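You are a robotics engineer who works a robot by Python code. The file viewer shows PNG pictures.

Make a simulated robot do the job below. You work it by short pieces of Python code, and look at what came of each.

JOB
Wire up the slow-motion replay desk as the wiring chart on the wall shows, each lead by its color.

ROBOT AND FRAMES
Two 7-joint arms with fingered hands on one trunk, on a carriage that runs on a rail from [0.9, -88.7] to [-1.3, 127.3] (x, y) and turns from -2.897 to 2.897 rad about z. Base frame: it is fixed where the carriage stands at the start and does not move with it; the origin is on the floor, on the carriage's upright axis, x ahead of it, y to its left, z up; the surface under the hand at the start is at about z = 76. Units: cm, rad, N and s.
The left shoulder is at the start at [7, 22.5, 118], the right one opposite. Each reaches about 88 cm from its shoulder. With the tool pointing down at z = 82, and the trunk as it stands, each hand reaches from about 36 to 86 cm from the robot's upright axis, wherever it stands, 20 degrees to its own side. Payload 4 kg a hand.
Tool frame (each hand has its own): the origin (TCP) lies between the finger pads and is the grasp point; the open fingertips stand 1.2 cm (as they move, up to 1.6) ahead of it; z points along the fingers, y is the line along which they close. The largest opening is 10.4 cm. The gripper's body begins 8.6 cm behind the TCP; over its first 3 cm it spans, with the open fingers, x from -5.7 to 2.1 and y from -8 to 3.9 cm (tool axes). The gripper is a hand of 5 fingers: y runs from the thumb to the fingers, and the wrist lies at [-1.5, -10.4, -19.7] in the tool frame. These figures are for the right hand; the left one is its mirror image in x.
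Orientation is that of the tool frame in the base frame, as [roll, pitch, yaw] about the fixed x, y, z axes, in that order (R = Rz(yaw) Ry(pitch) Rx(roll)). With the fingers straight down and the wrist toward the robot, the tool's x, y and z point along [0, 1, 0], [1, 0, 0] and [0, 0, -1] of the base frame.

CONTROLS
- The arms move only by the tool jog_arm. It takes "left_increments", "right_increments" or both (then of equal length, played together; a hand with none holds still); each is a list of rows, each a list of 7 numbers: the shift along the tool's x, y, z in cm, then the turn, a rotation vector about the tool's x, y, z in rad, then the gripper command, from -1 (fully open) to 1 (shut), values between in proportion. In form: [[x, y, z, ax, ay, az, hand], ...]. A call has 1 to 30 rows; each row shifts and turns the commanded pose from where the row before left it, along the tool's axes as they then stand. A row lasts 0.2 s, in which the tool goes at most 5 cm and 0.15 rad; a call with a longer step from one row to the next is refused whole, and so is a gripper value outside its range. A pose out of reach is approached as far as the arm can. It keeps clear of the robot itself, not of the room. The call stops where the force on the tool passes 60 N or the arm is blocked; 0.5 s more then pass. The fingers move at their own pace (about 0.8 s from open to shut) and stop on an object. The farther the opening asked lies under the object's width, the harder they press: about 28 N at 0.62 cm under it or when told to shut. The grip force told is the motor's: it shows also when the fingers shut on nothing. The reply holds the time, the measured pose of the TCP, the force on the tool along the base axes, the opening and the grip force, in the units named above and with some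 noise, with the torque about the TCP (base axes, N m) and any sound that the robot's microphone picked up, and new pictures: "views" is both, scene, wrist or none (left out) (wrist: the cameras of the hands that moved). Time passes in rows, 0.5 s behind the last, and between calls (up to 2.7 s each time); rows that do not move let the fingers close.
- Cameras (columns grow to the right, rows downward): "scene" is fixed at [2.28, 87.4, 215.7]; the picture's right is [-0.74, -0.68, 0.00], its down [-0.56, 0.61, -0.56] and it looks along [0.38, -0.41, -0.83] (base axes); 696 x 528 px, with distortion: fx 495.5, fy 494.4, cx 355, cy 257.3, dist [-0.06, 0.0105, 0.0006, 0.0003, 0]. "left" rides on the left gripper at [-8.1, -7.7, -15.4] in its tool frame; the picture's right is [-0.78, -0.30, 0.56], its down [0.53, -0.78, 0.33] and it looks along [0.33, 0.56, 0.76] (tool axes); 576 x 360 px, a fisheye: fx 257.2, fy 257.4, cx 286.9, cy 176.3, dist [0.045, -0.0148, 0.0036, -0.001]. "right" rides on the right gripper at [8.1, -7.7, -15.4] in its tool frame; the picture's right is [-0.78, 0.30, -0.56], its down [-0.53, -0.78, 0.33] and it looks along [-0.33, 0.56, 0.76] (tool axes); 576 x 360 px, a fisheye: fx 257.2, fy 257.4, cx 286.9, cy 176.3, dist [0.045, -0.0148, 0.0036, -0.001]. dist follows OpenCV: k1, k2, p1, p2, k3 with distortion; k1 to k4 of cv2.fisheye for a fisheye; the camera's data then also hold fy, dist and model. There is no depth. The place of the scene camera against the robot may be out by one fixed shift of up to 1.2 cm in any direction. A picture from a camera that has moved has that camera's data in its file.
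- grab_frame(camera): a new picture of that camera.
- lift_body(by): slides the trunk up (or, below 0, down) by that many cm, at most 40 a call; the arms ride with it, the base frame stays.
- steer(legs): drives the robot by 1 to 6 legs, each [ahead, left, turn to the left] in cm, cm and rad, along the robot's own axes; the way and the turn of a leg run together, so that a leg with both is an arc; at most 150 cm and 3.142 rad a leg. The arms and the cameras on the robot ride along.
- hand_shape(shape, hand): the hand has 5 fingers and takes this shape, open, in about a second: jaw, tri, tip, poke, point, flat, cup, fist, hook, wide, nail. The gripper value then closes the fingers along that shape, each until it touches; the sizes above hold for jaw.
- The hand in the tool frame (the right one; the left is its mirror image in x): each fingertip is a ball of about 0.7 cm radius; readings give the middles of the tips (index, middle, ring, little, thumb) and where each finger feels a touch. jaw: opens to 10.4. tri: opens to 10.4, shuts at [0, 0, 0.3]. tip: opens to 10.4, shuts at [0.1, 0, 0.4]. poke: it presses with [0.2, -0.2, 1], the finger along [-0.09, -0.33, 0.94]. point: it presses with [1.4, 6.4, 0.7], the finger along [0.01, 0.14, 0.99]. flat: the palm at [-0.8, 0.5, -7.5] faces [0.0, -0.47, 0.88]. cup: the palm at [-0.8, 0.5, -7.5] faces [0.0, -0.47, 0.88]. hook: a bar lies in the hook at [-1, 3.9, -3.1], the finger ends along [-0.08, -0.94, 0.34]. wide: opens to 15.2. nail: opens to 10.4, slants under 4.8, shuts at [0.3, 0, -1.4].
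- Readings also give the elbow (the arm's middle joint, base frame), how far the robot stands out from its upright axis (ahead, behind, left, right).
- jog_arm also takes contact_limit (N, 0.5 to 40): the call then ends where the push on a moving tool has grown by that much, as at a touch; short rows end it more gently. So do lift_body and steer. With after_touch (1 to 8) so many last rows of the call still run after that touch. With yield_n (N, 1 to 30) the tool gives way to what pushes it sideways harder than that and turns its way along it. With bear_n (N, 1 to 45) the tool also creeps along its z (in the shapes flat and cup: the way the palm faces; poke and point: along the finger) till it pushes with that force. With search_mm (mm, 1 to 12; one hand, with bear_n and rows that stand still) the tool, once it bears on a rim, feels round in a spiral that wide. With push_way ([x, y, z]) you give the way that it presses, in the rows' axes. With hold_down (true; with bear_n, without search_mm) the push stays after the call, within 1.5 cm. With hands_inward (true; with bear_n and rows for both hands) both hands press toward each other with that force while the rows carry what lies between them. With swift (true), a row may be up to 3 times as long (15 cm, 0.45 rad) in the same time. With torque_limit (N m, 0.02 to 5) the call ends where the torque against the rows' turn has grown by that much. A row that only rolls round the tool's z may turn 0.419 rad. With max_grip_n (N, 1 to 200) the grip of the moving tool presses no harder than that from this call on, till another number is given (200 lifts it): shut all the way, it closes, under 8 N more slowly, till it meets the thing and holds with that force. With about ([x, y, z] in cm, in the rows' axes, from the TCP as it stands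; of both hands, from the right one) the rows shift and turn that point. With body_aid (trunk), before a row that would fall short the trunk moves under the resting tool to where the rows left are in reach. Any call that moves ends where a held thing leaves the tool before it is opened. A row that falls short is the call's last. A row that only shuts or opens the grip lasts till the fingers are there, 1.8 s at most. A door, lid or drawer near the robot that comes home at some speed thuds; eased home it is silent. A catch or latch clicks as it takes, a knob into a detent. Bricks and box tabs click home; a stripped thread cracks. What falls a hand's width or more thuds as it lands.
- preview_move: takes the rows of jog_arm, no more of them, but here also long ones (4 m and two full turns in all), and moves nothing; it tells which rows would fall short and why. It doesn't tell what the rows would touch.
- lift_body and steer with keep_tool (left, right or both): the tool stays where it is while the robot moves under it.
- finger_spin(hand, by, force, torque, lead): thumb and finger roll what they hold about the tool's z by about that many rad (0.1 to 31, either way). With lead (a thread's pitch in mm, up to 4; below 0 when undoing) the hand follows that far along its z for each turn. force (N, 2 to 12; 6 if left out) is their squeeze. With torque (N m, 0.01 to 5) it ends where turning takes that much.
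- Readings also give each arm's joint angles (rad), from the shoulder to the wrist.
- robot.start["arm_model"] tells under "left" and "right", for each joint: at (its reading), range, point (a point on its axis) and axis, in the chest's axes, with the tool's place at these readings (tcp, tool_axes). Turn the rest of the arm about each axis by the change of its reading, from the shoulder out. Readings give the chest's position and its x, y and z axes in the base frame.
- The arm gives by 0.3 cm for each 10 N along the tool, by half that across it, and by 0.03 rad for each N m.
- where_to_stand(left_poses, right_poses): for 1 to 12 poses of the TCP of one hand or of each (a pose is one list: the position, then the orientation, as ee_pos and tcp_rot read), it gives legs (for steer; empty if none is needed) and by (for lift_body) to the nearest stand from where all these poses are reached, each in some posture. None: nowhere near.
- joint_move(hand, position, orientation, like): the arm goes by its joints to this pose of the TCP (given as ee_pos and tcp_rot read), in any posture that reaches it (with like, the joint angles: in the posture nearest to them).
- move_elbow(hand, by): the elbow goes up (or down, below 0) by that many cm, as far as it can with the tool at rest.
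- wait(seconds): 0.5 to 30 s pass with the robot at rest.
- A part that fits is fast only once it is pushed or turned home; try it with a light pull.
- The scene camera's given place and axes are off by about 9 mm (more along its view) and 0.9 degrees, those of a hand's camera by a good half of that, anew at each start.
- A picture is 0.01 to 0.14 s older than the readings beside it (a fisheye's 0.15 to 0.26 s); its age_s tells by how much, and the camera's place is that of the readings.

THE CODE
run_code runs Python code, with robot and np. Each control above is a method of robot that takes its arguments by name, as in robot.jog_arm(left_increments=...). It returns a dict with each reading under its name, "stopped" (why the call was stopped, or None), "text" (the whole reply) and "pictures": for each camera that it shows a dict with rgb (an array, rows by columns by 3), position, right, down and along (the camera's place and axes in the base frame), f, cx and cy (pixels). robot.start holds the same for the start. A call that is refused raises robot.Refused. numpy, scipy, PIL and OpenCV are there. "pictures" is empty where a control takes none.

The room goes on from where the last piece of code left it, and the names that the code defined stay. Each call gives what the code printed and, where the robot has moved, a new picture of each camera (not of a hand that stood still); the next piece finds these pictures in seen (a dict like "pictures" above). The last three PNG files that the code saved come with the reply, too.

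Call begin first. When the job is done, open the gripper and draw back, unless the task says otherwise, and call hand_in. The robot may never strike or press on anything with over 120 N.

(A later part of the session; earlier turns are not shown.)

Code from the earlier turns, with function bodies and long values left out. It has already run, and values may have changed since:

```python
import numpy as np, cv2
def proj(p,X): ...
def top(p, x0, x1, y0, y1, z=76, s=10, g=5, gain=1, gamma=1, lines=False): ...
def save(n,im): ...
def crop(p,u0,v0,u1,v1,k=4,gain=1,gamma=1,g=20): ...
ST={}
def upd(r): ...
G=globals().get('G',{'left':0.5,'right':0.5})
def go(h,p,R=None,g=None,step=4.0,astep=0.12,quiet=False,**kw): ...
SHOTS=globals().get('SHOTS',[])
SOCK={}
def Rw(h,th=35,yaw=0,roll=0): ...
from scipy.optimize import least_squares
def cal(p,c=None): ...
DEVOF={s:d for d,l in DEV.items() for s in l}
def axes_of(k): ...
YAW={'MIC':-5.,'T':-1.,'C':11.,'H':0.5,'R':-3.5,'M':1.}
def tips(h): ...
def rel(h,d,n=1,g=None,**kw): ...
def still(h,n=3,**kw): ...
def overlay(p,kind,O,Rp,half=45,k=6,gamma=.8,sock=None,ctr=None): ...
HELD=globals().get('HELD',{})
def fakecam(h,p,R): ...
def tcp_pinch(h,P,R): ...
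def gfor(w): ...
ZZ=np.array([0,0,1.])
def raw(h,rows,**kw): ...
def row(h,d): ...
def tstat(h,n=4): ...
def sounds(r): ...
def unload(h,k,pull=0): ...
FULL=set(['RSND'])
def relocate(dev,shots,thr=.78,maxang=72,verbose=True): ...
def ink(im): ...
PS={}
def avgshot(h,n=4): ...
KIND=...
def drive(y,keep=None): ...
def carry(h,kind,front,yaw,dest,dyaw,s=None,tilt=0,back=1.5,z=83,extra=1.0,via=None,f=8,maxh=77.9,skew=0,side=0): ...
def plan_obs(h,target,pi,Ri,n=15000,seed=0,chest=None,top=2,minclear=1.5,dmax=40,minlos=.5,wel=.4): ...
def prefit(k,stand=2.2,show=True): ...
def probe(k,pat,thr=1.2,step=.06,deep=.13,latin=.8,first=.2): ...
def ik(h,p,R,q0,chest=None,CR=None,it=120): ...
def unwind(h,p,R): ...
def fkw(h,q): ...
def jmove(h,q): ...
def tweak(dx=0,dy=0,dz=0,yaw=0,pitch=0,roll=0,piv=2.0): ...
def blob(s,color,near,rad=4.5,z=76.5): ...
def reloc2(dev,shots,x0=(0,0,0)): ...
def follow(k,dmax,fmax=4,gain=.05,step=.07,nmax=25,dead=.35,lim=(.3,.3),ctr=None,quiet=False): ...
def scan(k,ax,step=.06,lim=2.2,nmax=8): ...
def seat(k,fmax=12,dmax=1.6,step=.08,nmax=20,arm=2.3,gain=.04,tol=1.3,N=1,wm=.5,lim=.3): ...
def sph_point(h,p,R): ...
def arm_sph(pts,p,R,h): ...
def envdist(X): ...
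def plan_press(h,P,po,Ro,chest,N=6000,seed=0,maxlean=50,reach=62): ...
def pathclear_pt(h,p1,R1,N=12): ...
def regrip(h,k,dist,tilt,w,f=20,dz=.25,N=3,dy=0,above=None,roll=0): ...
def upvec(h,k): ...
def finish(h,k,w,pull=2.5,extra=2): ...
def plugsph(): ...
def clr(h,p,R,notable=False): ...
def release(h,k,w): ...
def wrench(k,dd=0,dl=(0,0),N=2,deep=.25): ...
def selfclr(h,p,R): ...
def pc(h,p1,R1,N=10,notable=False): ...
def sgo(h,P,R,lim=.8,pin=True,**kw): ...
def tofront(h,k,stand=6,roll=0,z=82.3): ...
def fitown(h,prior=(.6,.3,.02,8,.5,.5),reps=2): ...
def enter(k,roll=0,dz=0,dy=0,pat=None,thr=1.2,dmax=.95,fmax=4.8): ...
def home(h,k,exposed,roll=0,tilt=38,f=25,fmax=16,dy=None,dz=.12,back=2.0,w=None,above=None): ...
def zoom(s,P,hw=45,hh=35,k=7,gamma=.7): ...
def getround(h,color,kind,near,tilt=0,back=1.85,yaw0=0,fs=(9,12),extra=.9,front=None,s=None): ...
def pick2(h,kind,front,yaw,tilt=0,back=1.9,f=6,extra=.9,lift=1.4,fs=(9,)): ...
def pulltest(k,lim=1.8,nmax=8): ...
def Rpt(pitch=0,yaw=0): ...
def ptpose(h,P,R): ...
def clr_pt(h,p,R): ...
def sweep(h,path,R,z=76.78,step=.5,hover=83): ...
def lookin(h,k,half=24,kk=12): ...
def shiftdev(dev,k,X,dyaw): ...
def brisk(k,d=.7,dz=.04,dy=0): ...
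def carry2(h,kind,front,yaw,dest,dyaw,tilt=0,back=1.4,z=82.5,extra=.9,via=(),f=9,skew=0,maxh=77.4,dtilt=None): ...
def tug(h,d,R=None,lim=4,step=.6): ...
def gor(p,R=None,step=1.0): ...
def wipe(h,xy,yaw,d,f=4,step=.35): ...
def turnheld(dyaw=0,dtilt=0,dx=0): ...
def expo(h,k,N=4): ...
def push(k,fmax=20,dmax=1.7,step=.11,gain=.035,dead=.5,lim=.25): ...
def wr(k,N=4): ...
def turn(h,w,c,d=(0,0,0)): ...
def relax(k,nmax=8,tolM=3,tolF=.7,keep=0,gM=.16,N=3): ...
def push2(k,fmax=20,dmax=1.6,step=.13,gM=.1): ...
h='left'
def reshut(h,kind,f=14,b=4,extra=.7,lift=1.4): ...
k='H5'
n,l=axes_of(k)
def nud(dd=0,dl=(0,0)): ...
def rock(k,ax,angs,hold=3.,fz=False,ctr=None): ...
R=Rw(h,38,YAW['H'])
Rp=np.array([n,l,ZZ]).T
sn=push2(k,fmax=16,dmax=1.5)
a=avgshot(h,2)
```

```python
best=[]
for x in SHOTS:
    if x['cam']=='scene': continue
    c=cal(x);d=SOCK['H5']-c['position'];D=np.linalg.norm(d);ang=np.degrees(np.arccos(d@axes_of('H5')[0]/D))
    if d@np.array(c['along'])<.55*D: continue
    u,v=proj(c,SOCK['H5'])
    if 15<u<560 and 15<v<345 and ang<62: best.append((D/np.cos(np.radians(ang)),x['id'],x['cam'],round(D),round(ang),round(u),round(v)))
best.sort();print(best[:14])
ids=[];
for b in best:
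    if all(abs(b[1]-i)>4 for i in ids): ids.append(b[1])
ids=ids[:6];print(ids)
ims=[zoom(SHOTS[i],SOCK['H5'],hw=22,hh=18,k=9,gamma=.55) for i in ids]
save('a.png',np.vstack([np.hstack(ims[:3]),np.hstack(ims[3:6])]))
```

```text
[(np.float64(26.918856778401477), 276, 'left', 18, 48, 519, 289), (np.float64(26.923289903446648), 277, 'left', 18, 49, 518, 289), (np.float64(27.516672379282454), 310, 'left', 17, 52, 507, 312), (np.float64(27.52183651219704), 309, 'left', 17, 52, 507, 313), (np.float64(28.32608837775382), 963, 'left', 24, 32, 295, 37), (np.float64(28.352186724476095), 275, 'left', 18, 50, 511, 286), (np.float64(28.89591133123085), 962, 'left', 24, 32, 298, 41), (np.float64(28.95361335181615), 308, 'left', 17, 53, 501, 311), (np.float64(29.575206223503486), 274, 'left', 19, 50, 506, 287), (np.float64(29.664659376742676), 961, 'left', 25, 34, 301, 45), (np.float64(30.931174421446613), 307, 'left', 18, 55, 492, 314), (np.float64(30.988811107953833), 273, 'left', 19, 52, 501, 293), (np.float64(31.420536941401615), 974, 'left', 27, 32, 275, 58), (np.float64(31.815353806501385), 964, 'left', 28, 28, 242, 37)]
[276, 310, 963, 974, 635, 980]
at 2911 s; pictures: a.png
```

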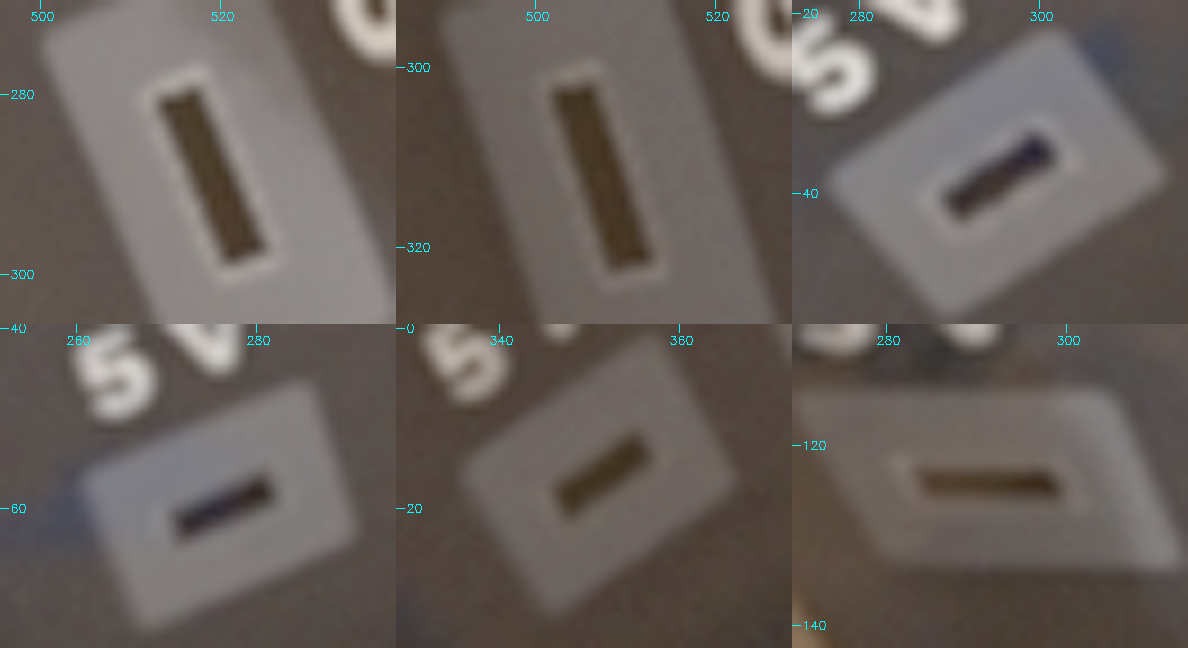

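```python
G[h]=gfor(2.4);still(h,n=4,quiet=True);rel(h,-n*.5+[0,0,.2],n=1,quiet=True)
a=avgshot(h,3);relocate('H',[a]) if False else None
im0=overlay(cal(a),'usb',SOCK[k]-n*.45,Rp,sock=k,half=34,k=8,gamma=.6,ctr=SOCK[k]-n*1.2)
PS.pop('ax',None);regrip(h,k,.45+2.15,38,2.4,f=40,dz=.0,dy=0);tstat(h,2)
relax(k);a1=avgshot(h,2);sn=push2(k,fmax=19,dmax=1.4,step=.15);print(sn)
a=avgshot(h,2);save('a.png',np.hstack([crop(x,245,180,325,250,k=7,gamma=.7) for x in(a1,a)]));save('b.png',im0)
if not sn: unload(h,k)
```

```text
left p=[68.33 26.03 78.7 ] F=[-1.39  0.41  0.02] w=1.03 gf=28.1 | left_touch: [[0.12, 0.72, -0.78], -, -, -, [-0.17, -0.97, -1.01]]
touch [ 0.11  0.77 -0.81 -0.11 -0.97 -0.99] w,gf [ 1.03 27.95] tips [-0.25  1.16 -1.3  -0.29 -1.48 -1.49] others []
F [-2.3  0.2  0.1] M [ 2.6  2.6 -1.5] turned 0.0
F [-0.6 -0.1  0.4] M [ 3.9  1.8 -1.7] turned -0.2
d 0.15 turned -0.5 F [-3.2  0.5 -0.2] M [ 6.  4. -2.] w 1.03
d 0.30 turned -0.7 F [-6.8  0.2  0.3] M [6. 4. 3.] w 1.03
d 0.45 turned -0.4 F [-9.1  0.3  0.5] M [8. 6. 4.] w 1.03
d 0.60 turned -0.0 F [-8.2  0.6  0.3] M [0. 1. 1.] w 1.03
d 0.75 turned -0.0 F [-10.2   0.2  -0.2] M [-4.  4.  5.] w 1.04
d 0.90 turned 0.5 F [-11.7   0.1   0.1] M [-7.  7.  3.] w 1.03
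d 1.05 turned 0.8 F [-13.9   0.8   0.3] M [-5.  5.  2.] w 1.03
d 1.20 turned 1.0 F [-15.8  -1.3  -0.3] M [-7.  7.  0.] w 1.03
d 1.35 turned 1.0 F [-17.3   0.5   0. ] M [-7.  5.  4.] w 1.03
d 1.50 turned 1.5 F [-19.8  -0.3  -0.6] M [-7.  9.  1.] w 1.04
False
force [-1.91  0.22  0.24]
at 2946 s; pictures: scene, left, a.png, b.png
```

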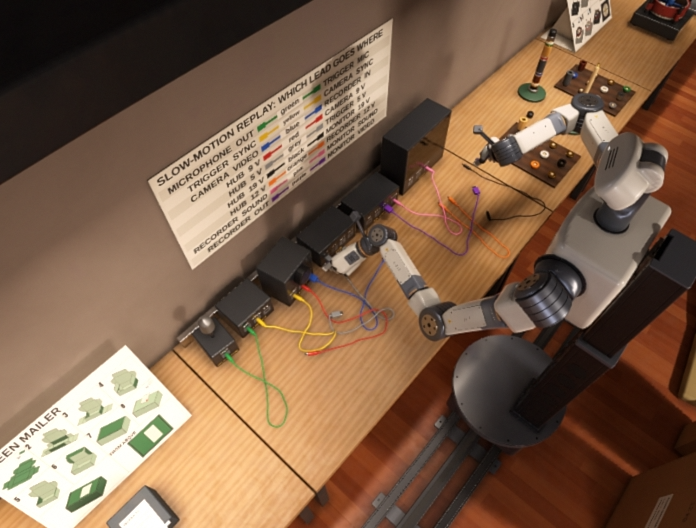

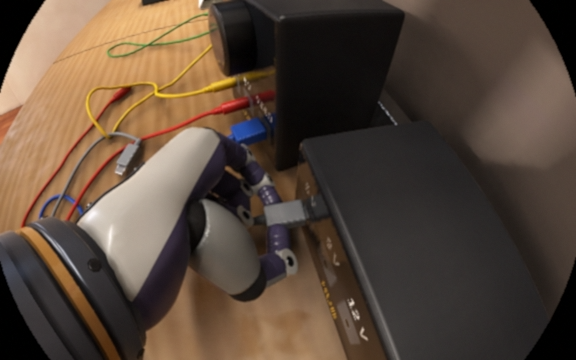

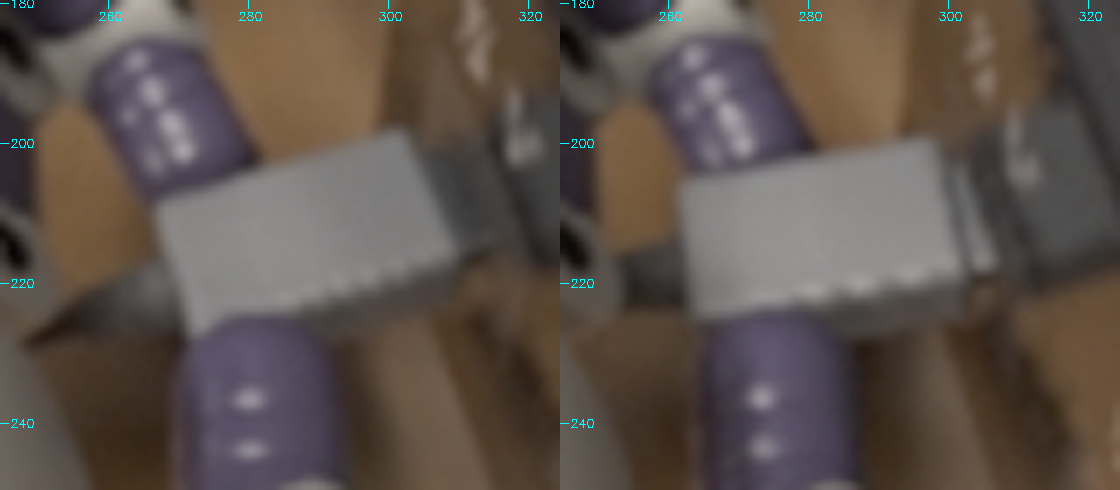

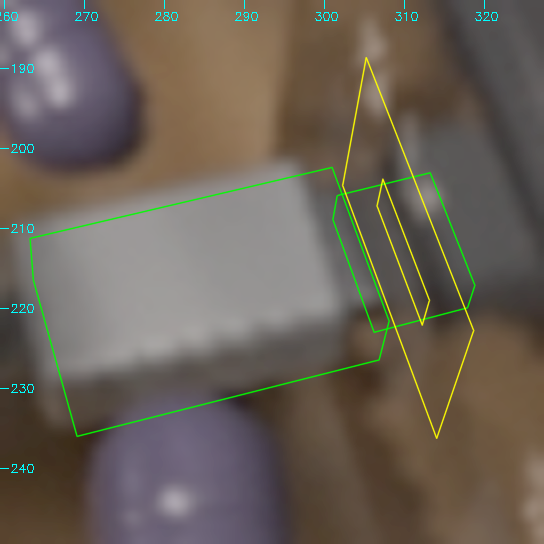

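```python
unload(h,k);G[h]=gfor(2.6);still(h,n=4,quiet=True)
R=Rw(h,40,YAW['H']);go(h,tcp_pinch(h,SOCK[k]-n*3.2+[0,0,1.5],R),R,step=.4,astep=.05,quiet=True,contact_limit=4);upd(robot.wait(seconds=.5))
V=[avgshot(h,3)]
R=Rw(h,40,-20,25);sgo(h,SOCK[k]-n*7+[0,-1,3],R,step=1.5);upd(robot.wait(seconds=.5));V.append(avgshot(h,4))
R=Rw(h,30,-50,20);sgo(h,SOCK[k]-n*9+[0,-1,3],R,step=1.5);upd(robot.wait(seconds=.5));V.append(avgshot(h,4))
FULL.add(k);relocate('H',V);FULL.discard(k);n,l=axes_of(k);Rp=np.array([n,l,ZZ]).T
save('a.png',np.vstack([np.hstack([overlay(cal(a),kd,SOCK[k]-n*.45,Rp if kd else None,sock=k if kd else None,half=30,k=7,gamma=.6,ctr=SOCK[k]-n*1.4) for a in V]) for kd in('usb',None)]))
```

```text
force [ 0.34 -0.29  0.1 ]
H 8 obs, moved [ 0.08  0.01 -0.24] rms 0.42
{'H5': array([70.33, 25.93, 80.  ]), 'H9': array([70.36, 21.94, 79.99]), 'H12': array([70.41, 17.91, 79.98]), 'H19': array([70.4 , 13.93, 80.  ])} yaw 0.3
at 2956 s; pictures: scene, left, a.png
```

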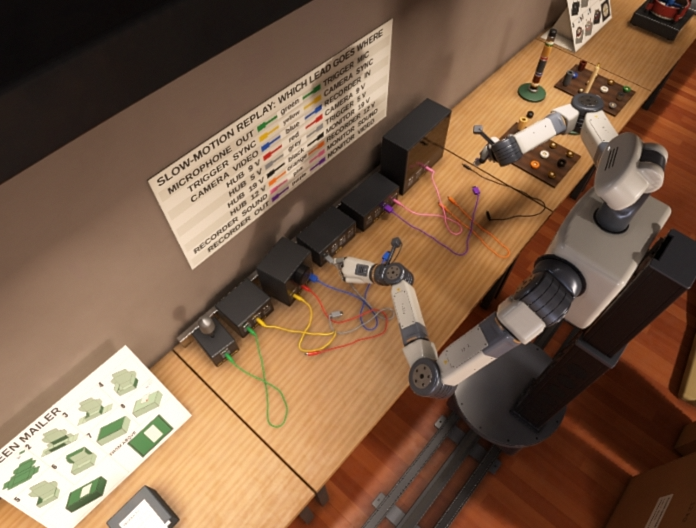

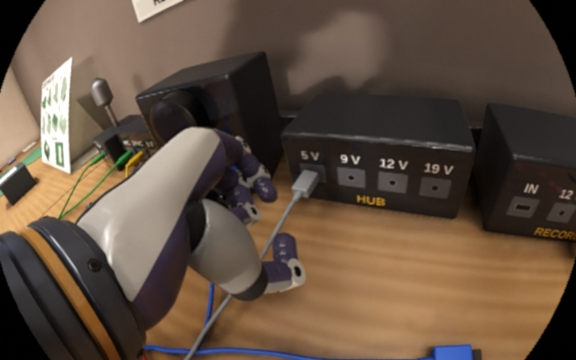

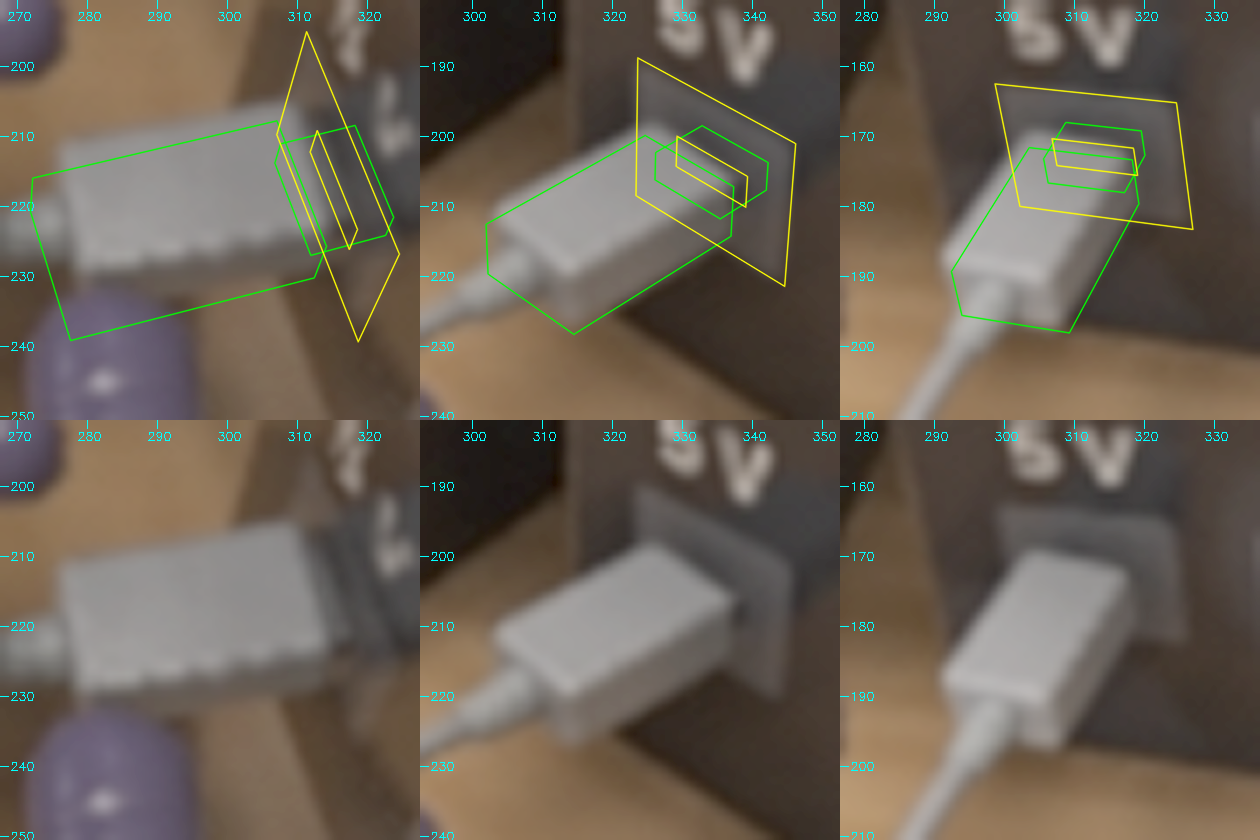

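```python
C=[cal(a) for a in V]
px={'fl':[(309,205.3),(326,198.3),(304.5,169)],'fr':[(314.3,222.5),(337.3,206.3),(317.5,172.3)],'rl':[(276.3,211),(303,211),(291,187.3)],'rr':[(279,229.3),(313.5,220),(305.3,191)]}
Q={}
for nm,U in px.items():
    s_=least_squares(lambda X:np.ravel([np.array(proj(c,X))-u for c,u in zip(C,U)]),SOCK[k]-n);X=s_.x-SOCK[k];Q[nm]=np.array([X@n,X@l,X[2]]);print(nm,Q[nm].round(2),np.abs(s_.fun).max().round(1))
ax=Q['fl']+Q['fr']-Q['rl']-Q['rr'];sd=Q['fl']+Q['rl']-Q['fr']-Q['rr']
print('yaw',np.degrees(np.arctan2(ax[1],ax[0])),'pitch up',np.degrees(np.arctan2(ax[2],ax[0])),'roll',np.degrees(np.arctan2(sd[2],sd[1])))
```

```text
fl [-0.27  0.82  0.55] 0.7
fr [-0.32 -0.62  0.39] 0.7
rl [-2.77  1.24  0.13] 0.5
rr [-3.   -0.34  0.15] 0.7
yaw -7.643704337386949 pitch up 7.254275088346504 roll 2.6503458236460538
at 2956 s; pictures: none, as the robot has not moved
```

```python
def relax2(k,nmax=7,tolM=2.5,N=3,gz=.16,gx=.3,fol=False):
    h=HELD['h'];n,l=axes_of(k);tot=np.zeros(2)
    for i in range(nmax):
        F,M,c=wr(k,N);print('F',F.round(1),'M',M.round(1),'turned',tot.round(1))
        if abs(M[2])<tolM and abs(M[0])<tolM and abs(F[0])<1.5: break
        w=np.clip([M[0]*gx,M[2]*gz],-2.5,2.5);tot+=w;s=np.clip(F*[.04,.035*fol,.035*fol],-.12,.12)
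        turn(h,n*w[0]+ZZ*w[1],c,n*s[0]+l*s[1]+ZZ*s[2])
    PS['F']=F
def look(h,k,ex,half=32,kk=8):
    a=avgshot(h,3);n,l=axes_of(k);Rp=np.array([n,l,ZZ]).T
    return overlay(cal(a),KIND[k],SOCK[k]-n*ex,Rp,sock=k,half=half,k=kk,gamma=.6,ctr=SOCK[k]-n*1.5)
R=Rw(h,38,YAW['H']);G[h]=gfor(2.6);sgo(h,SOCK[k]-n*4+[0,.3,2.5],R,step=1.5)
PS.pop('ax',None);regrip(h,k,.28+2.1,38,2.6,f=40,dz=.0,dy=.3,above=1.8);tstat(h,2);i1=look(h,k,.28)
nud(0,(-.15,.1));nud(0,(-.15,.1));relax2(k);i2=look(h,k,.28);save('a.png',np.hstack([i1,i2]))
```

```text
left p=[68.54 26.39 78.82] F=[-1.26 -0.61  0.75] w=0.98 gf=27.4 | left_touch: [[0.0, 0.7, -0.8], -, -, -, [0.06, -0.91, -0.88]]
touch [ 0.02  0.69 -0.82  0.03 -0.98 -0.87] w,gf [ 0.98 28.15] tips [-0.39  1.21 -1.3  -0.33 -1.46 -1.39] others []
d 0.00 dc -0.12 [-0.15  0.1 ] F [-2.1  0.2  0.8] M [0.04, -0.03, 0.02] w 0.97
d 0.00 dc -0.19 [-0.3  0.2] F [-3.4  1.9 -0.6] M [0.01, 0.03, 0.06] w 0.93
F [-3.4  1.9 -0.2] M [4.4 4.1 4.7] turned [0. 0.]
F [-2.5  0.7 -0.7] M [0.4 3.3 0.4] turned [1.3 0.8]
F [1.7 0.9 0.7] M [ 0.3 -0.6  1.9] turned [1.4 0.8]
F [0.6 0.2 0.2] M [-0.4  0.5  0.7] turned [1.5 1.1]
at 2977 s; pictures: scene, left, a.png
```

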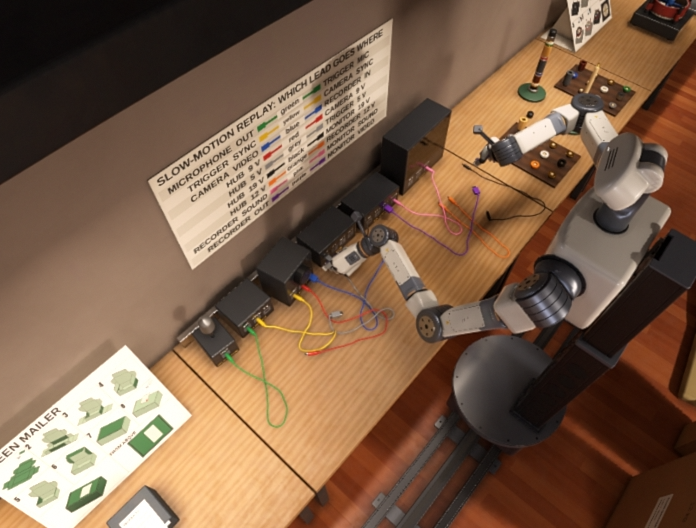

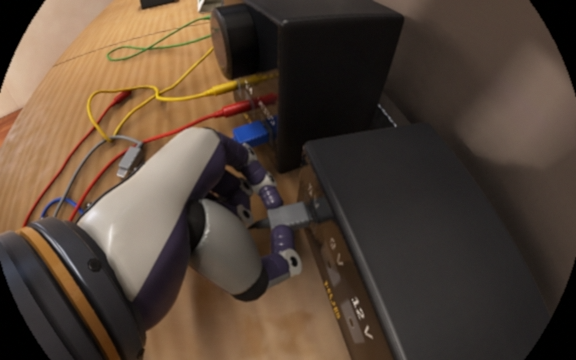

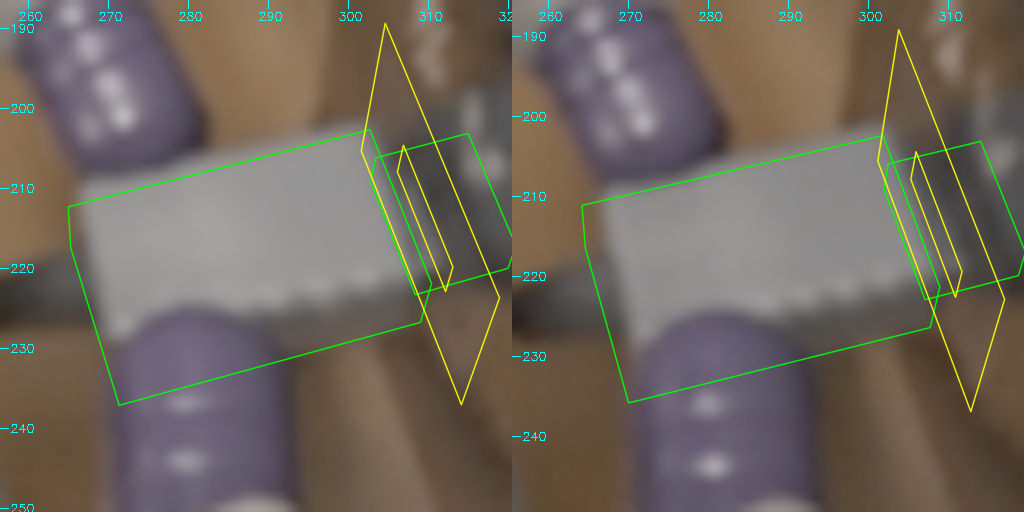

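```python
def push3(k,fmax=20,dmax=1.6,step=.15,gz=.1,gx=.15,dead=1.6,lift=0.):
    h=HELD['h'];n,l=axes_of(k);PS['snap']=False;d=0;Fm=0;tot=np.zeros(2);F,M,c=wr(k,2);B=np.array([n,l,ZZ])
    while -F[0]<fmax and d<dmax:
        w=np.clip([M[0]*gx*(abs(M[0])>2.5),M[2]*gz*(abs(M[2])>2.5)],-1.2,1.2);s=np.clip((F[1:]-np.clip(F[1:],-dead,dead))*.04,-.05,.05)
        r=turn(h,n*w[0]+ZZ*w[1],c,n*step+l*s[0]+ZZ*(s[1]+lift));d+=step;tot+=w;Fs=[];Ms=[]
        for i in range(2):
            if sounds(r): print(sounds(r));PS['snap']=True
            r=raw(h,[row(h,0*n)]*(2-i));Fs.append(r[h+'_wrist_force']);Ms.append(np.array(r[h+'_moment'])*100)
        if sounds(r): print(sounds(r));PS['snap']=True
        F=np.mean(Fs,0);M=B@(np.mean(Ms,0)-np.cross(c,F));F=B@F;Fm=max(Fm,-F[0])
        print('d %.2f'%d,tot.round(1),'F',F.round(1),'M',M.round(0),'w',ST[h+'_gripper_width'])
        if PS['snap'] or (Fm>8 and -F[0]<.55*Fm): break
    PS['F']=F;return PS['snap']
sn=push3(k,fmax=19,lift=.01);print(sn);i3=look(h,k,.0 if sn else .28);save('a.png',i3)
if not sn: unload(h,k)
```

```text
d 0.15 [-0.6  0. ] F [-1.9 -0.4 -0.1] M [-1.  1.  0.] w 0.94
d 0.30 [-0.6  0. ] F [-5.2  1.1 -0.2] M [ 1.  6. -1.] w 0.94
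['heard: snap']
d 0.45 [-0.6  0. ] F [-6.6  1.7  0.3] M [-1.  3.  4.] w 0.95
True
at 2982 s; pictures: scene, a.png
```

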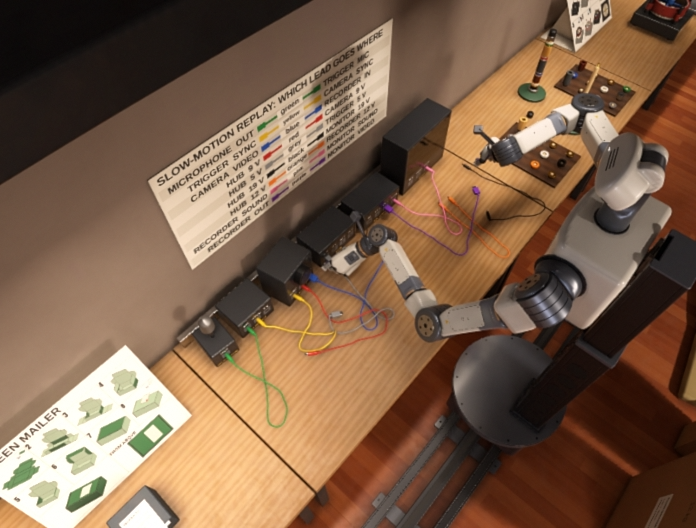

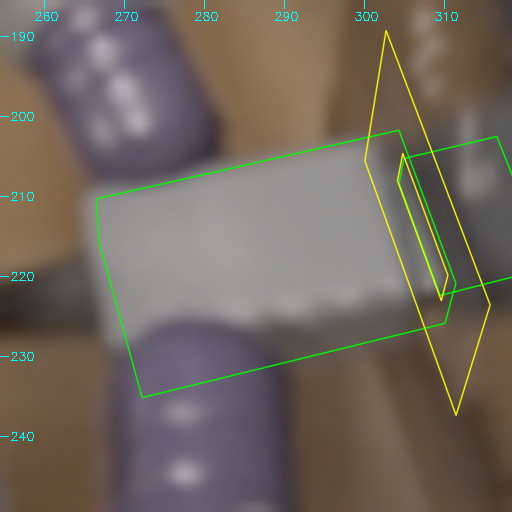

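```python
PS.update(d=0,lat=np.zeros(2))
for i in range(4):
    nud(.1)
    if -PS['F'][0]>10.5: break
i3=look(h,k,0);finish(h,k,2.5,extra=0)
R=Rw(h,40,-10,15);sgo(h,SOCK[k]-n*6+[0,-1,3],R,step=1.5);upd(robot.wait(seconds=.5));save('a.png',np.hstack([i3,look(h,k,0)]))
```

```text
d 0.10 dc -0.36 [0. 0.] F [-8.3  1.7 -0. ] M [-0.01, -0.11, 0.01] w 0.97
d 0.20 dc -0.29 [0. 0.] F [-8.7  1.3  0.1] M [0.05, -0.05, -0.03] w 0.97
d 0.30 dc -0.34 [0. 0.] F [-11.6   0.5  -0.3] M [-0.01, -0.11, 0.02] w 0.97
bottom [-11.57   0.53  -0.31]
force [-2.11  0.4  -1.49]
force [ 2.1  -0.11 -0.26]
force [ 0.18 -0.24  0.58]
at 3000 s; pictures: scene, left, a.png
```

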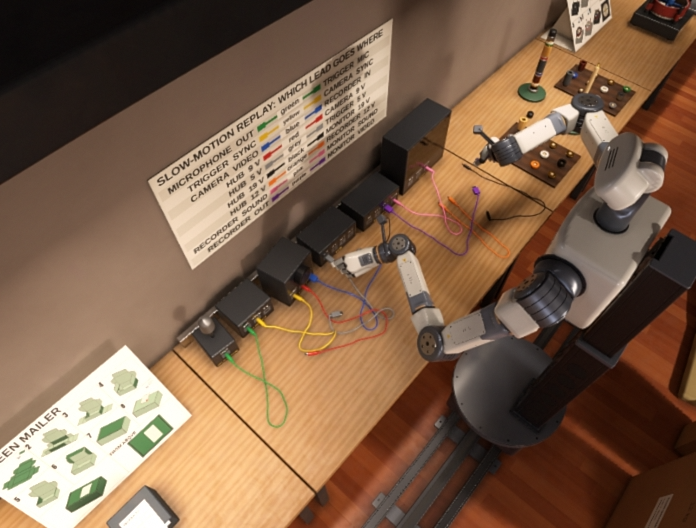

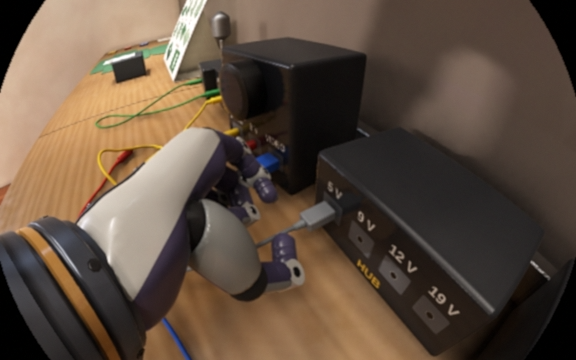

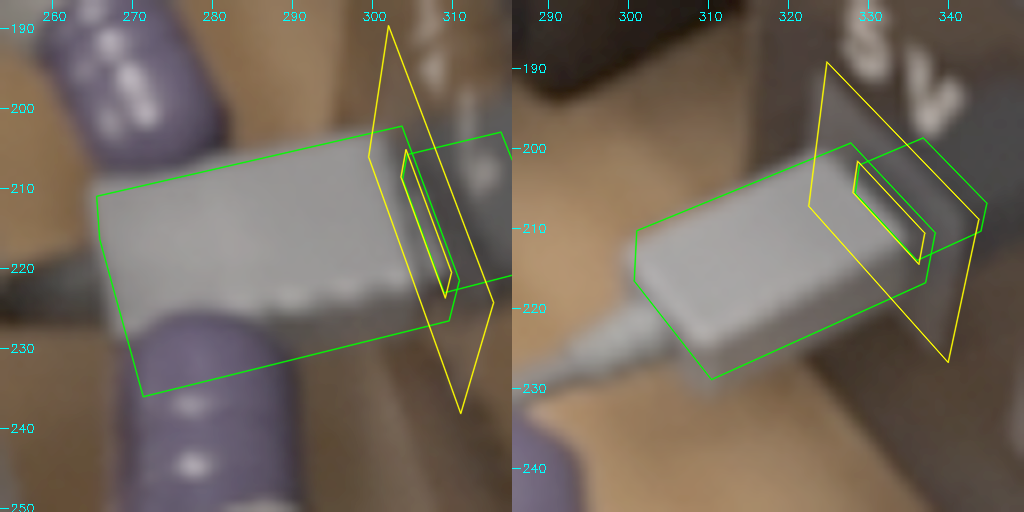

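```python
def graze(h,k,tilt=25,dz=2.5,dy=0,off=.6,roll=0):
    n,l=axes_of(k);R=Rw(h,tilt,YAW[DEVOF[k]],roll);P=SOCK[k]+[0,0,dz]+l*dy;p=tcp_pinch(h,P,R);c=fakecam(h,p,R)['position'];P=P-n*((c-SOCK[k])@n+off)
    sgo(h,P,R,step=1.5,lim=.5);upd(robot.wait(seconds=.5));return avgshot(h,5)
a=graze(h,k,tilt=22,dz=2.2,dy=1.5,off=1.0);FULL.discard(k)
save('a.png',np.hstack([zoom(a,SOCK[k]-n*1,hw=30,hh=30,k=10,gamma=.6),zoom(a,SOCK['CVID']-n*1,hw=30,hh=30,k=10,gamma=.6)]));FULL.add(k)
```

```text
at 3001 s; pictures: scene, left, a.png
```

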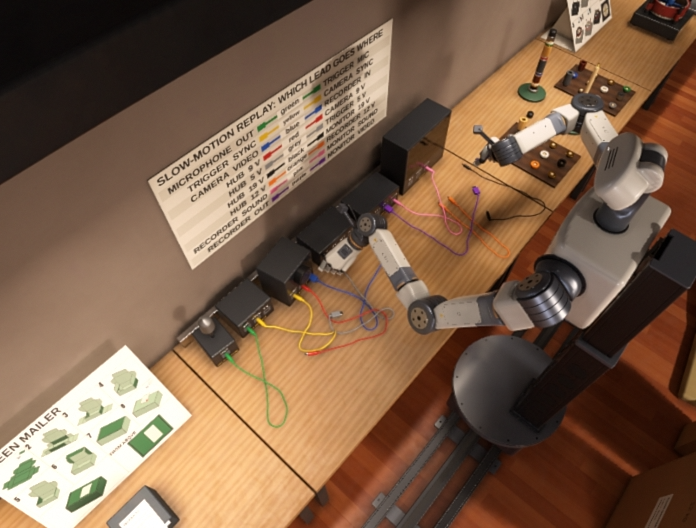

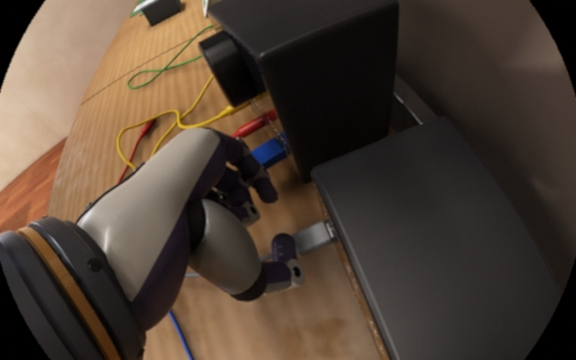

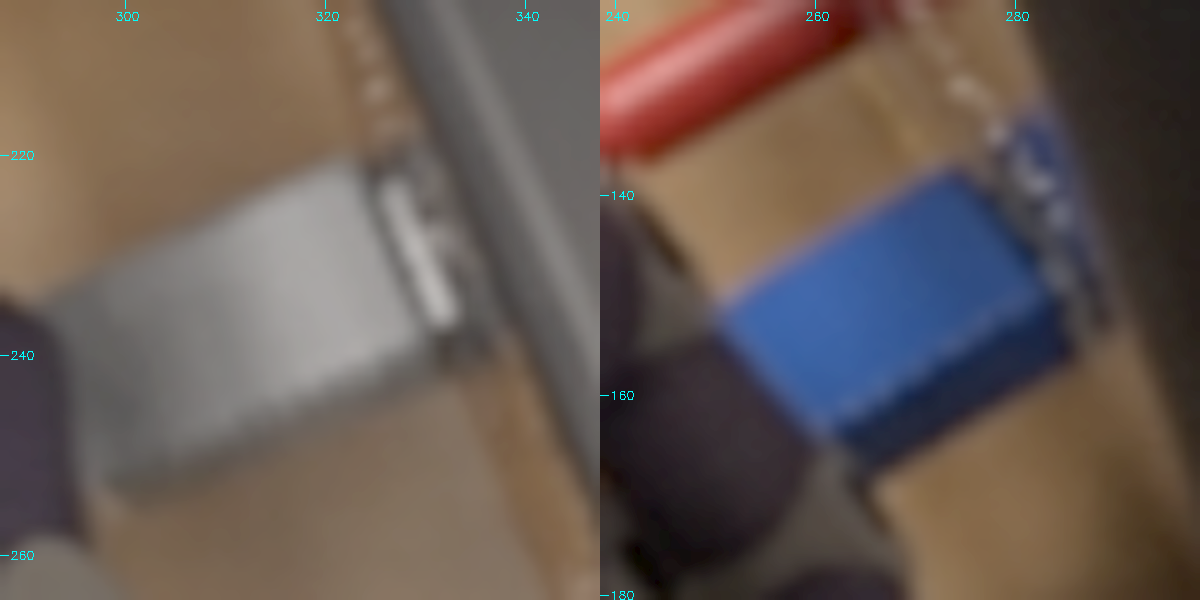

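```python
rel(h,[-10,0,5],n=4,quiet=True);sgo(h,[48,42,88],Rw(h,15,-20));drive(14,keep='left')
upd(robot.wait(seconds=.5));s=avgshot(h,3)
sgo(h,[44,56,88],Rw(h,15,-10));upd(robot.wait(seconds=.5));s2=avgshot(h,3)
save('a.png',np.hstack([top(cal(s2),30,68,38,64,z=76.5,s=24,g=2,gamma=.8),top(cal(s),30,68,22,48,z=76.5,s=24,g=2,gamma=.8)]))
sgo(h,[46,70,92],Rw(h,15,0));s3=avgshot('scene',4);save('b.png',top(cal(s3),24,76,2,62,z=76.4,s=16,g=5))
```

```text
chest [-0.15, 13.93, 119.92] None
left p=[45.84 70.03 90.77] F=[ 0.3 -0.2  0.6] w=2.51 gf=0.1 err 0.37 cm 0.003 rad
at 3011 s; pictures: scene, right, left, a.png, b.png
```

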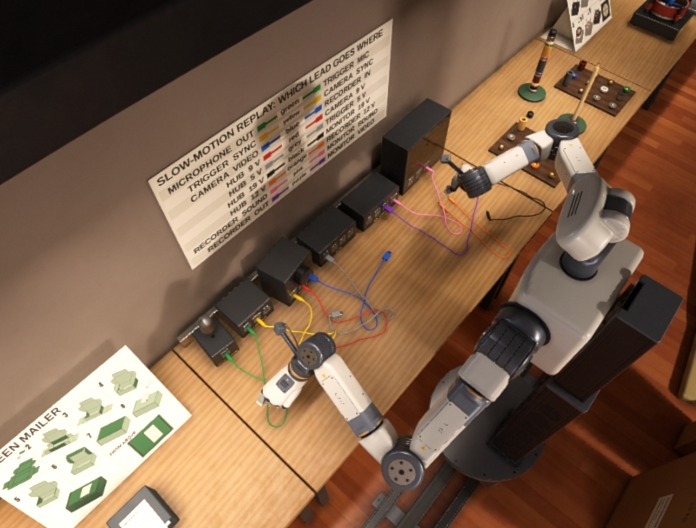

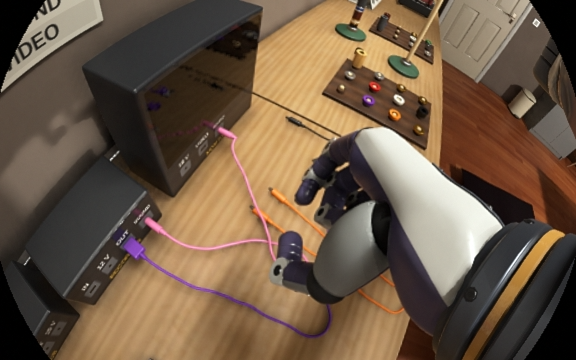

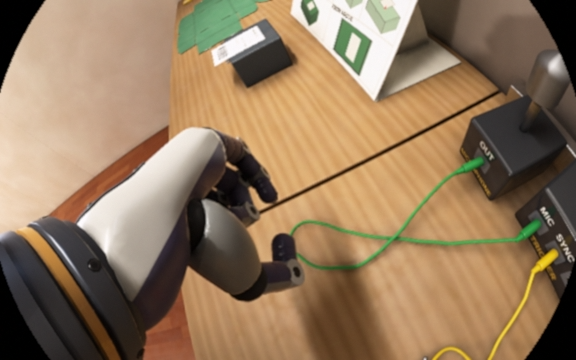

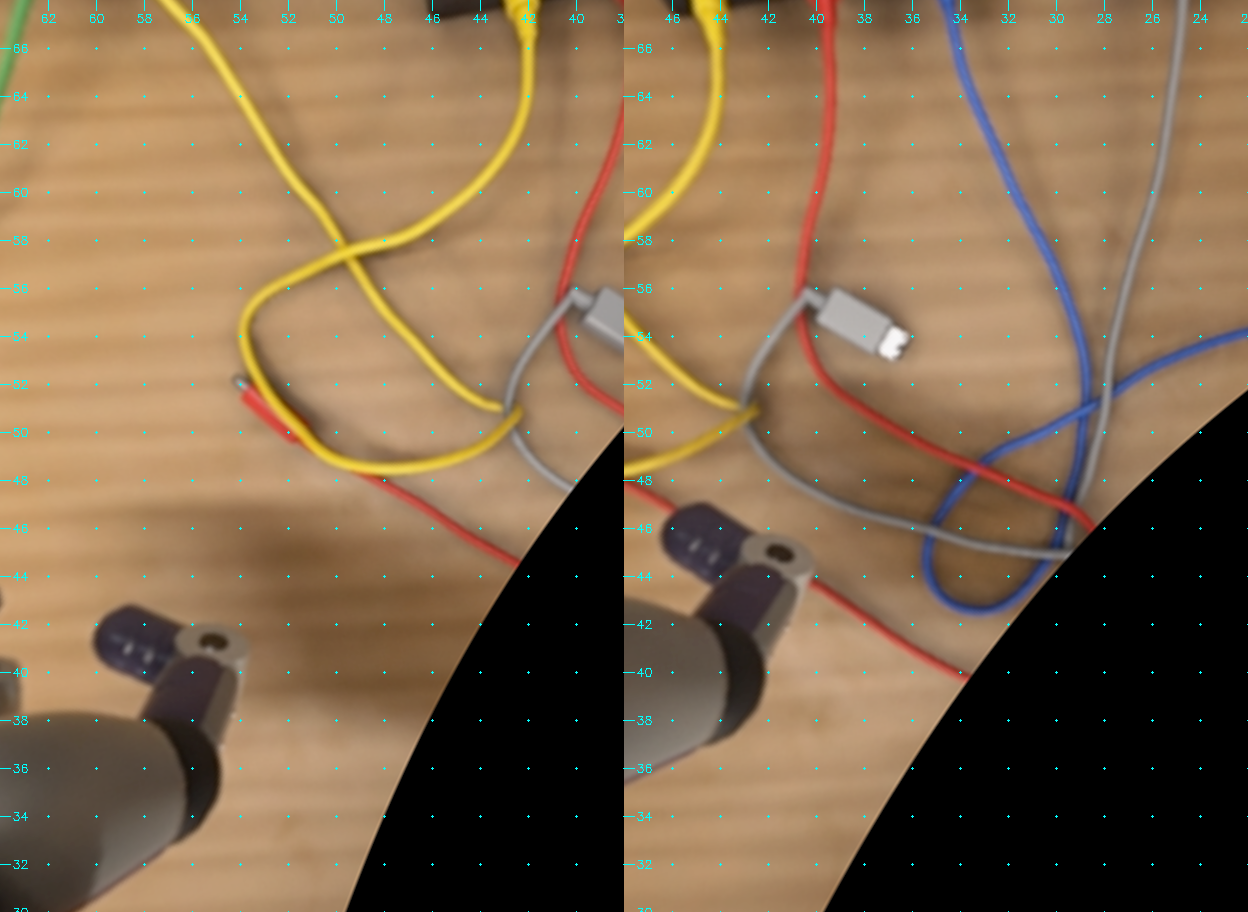

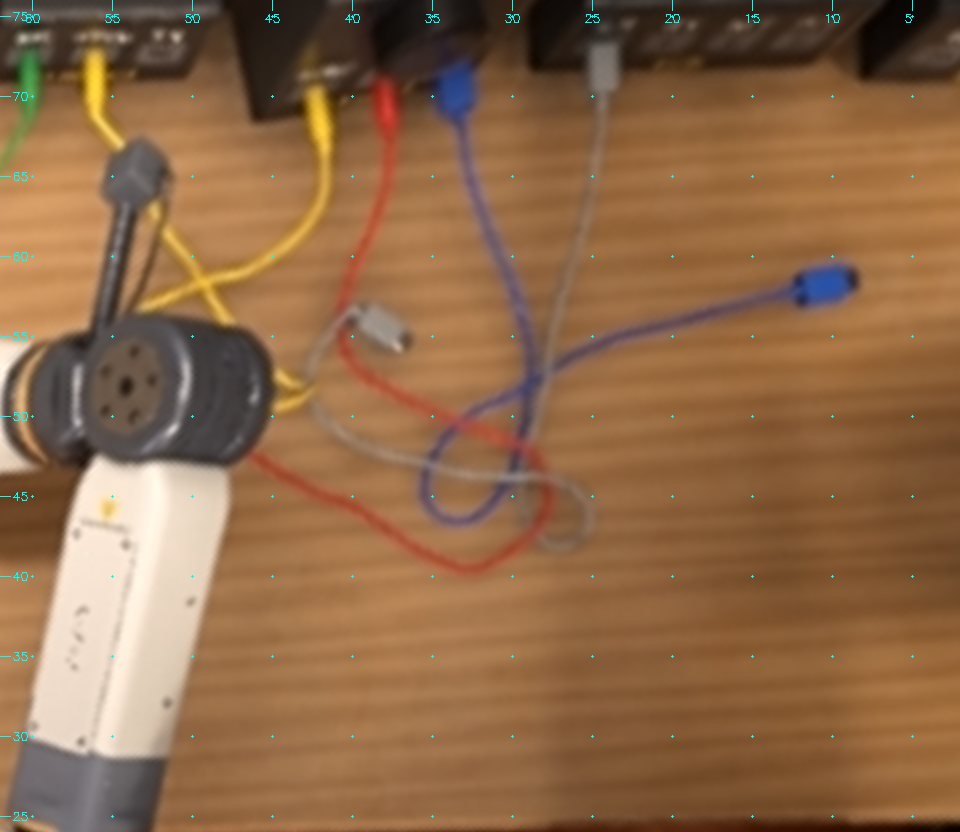

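```python
sgo(h,[50,45,90],Rw(h,5,-70))
upd(robot.hand_shape(shape='point',hand='left'));G['left']=-1.
R=Rpt(5,10);go(h,ptpose(h,[52.7,38.1,82],R),R,quiet=True);upd(robot.wait(seconds=.5));s=avgshot(h,3)
save('a.png',top(cal(s),44,62,28,48,z=76.3,s=40,g=1,gamma=.8));print(tips(h)[0],ST['left_joint angles'])
```

```text
[52.65 38.02 82.08] [0.112, 0.771, -0.545, 2.194, 0.124, -1.347, 0.974]
at 3018 s; pictures: scene, left, a.png
```

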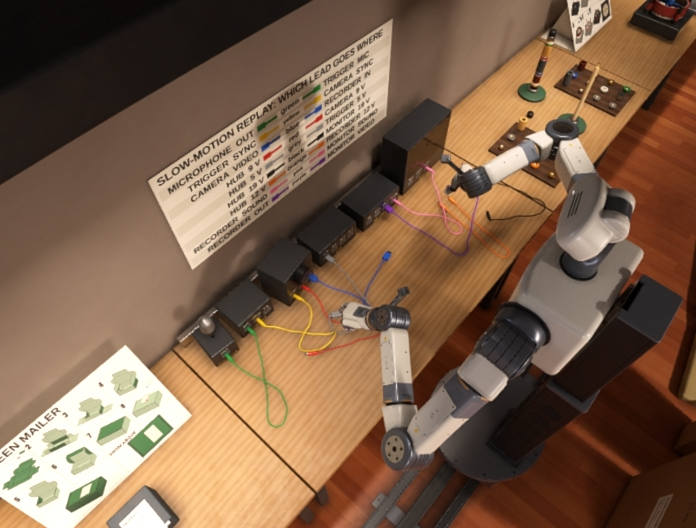

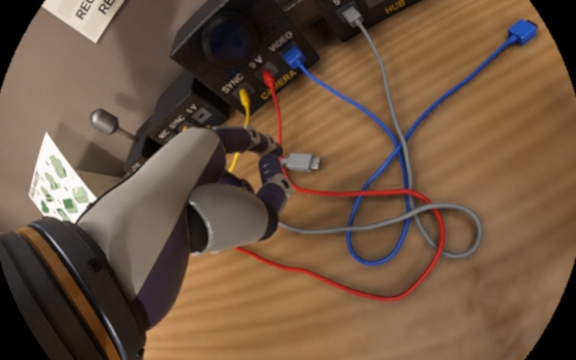

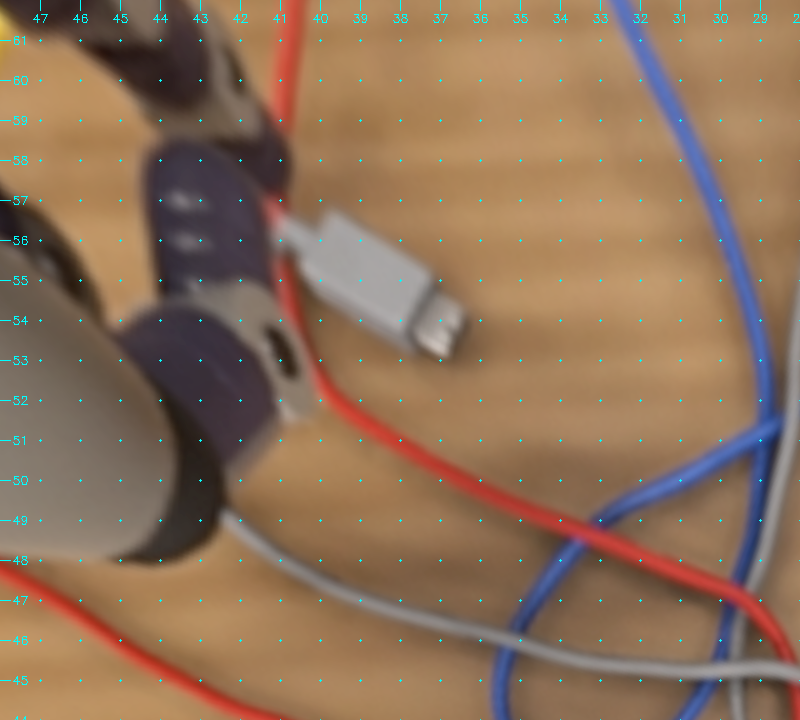

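```python
sweep(h,[(52.5,38.1),(48.3,40.2)],Rpt(5,10))
rel(h,[0,0,2],n=1,quiet=True);upd(robot.hand_shape(shape='nail',hand='left'));G[h]=gfor(2.4)
sgo(h,[54,42,84],Rw(h,5,-95));upd(robot.wait(seconds=.5));s=avgshot(h,3)
sgo(h,[51,42,84],Rw(h,5,-50));upd(robot.wait(seconds=.5));s2=avgshot(h,3)
save('a.png',np.hstack([top(cal(x),44,62,30,46,z=76.5,s=38,g=1,gamma=.8) for x in(s,s2)]));print(ST['left_joint angles'])
```

```text
landed [52.34 38.1  76.56] True
end [48.16 40.13 76.53]
[0.284, 0.642, -0.497, 2.016, 0.12, -1.639, 1.276]
at 3035 s; pictures: scene, left, a.png
```

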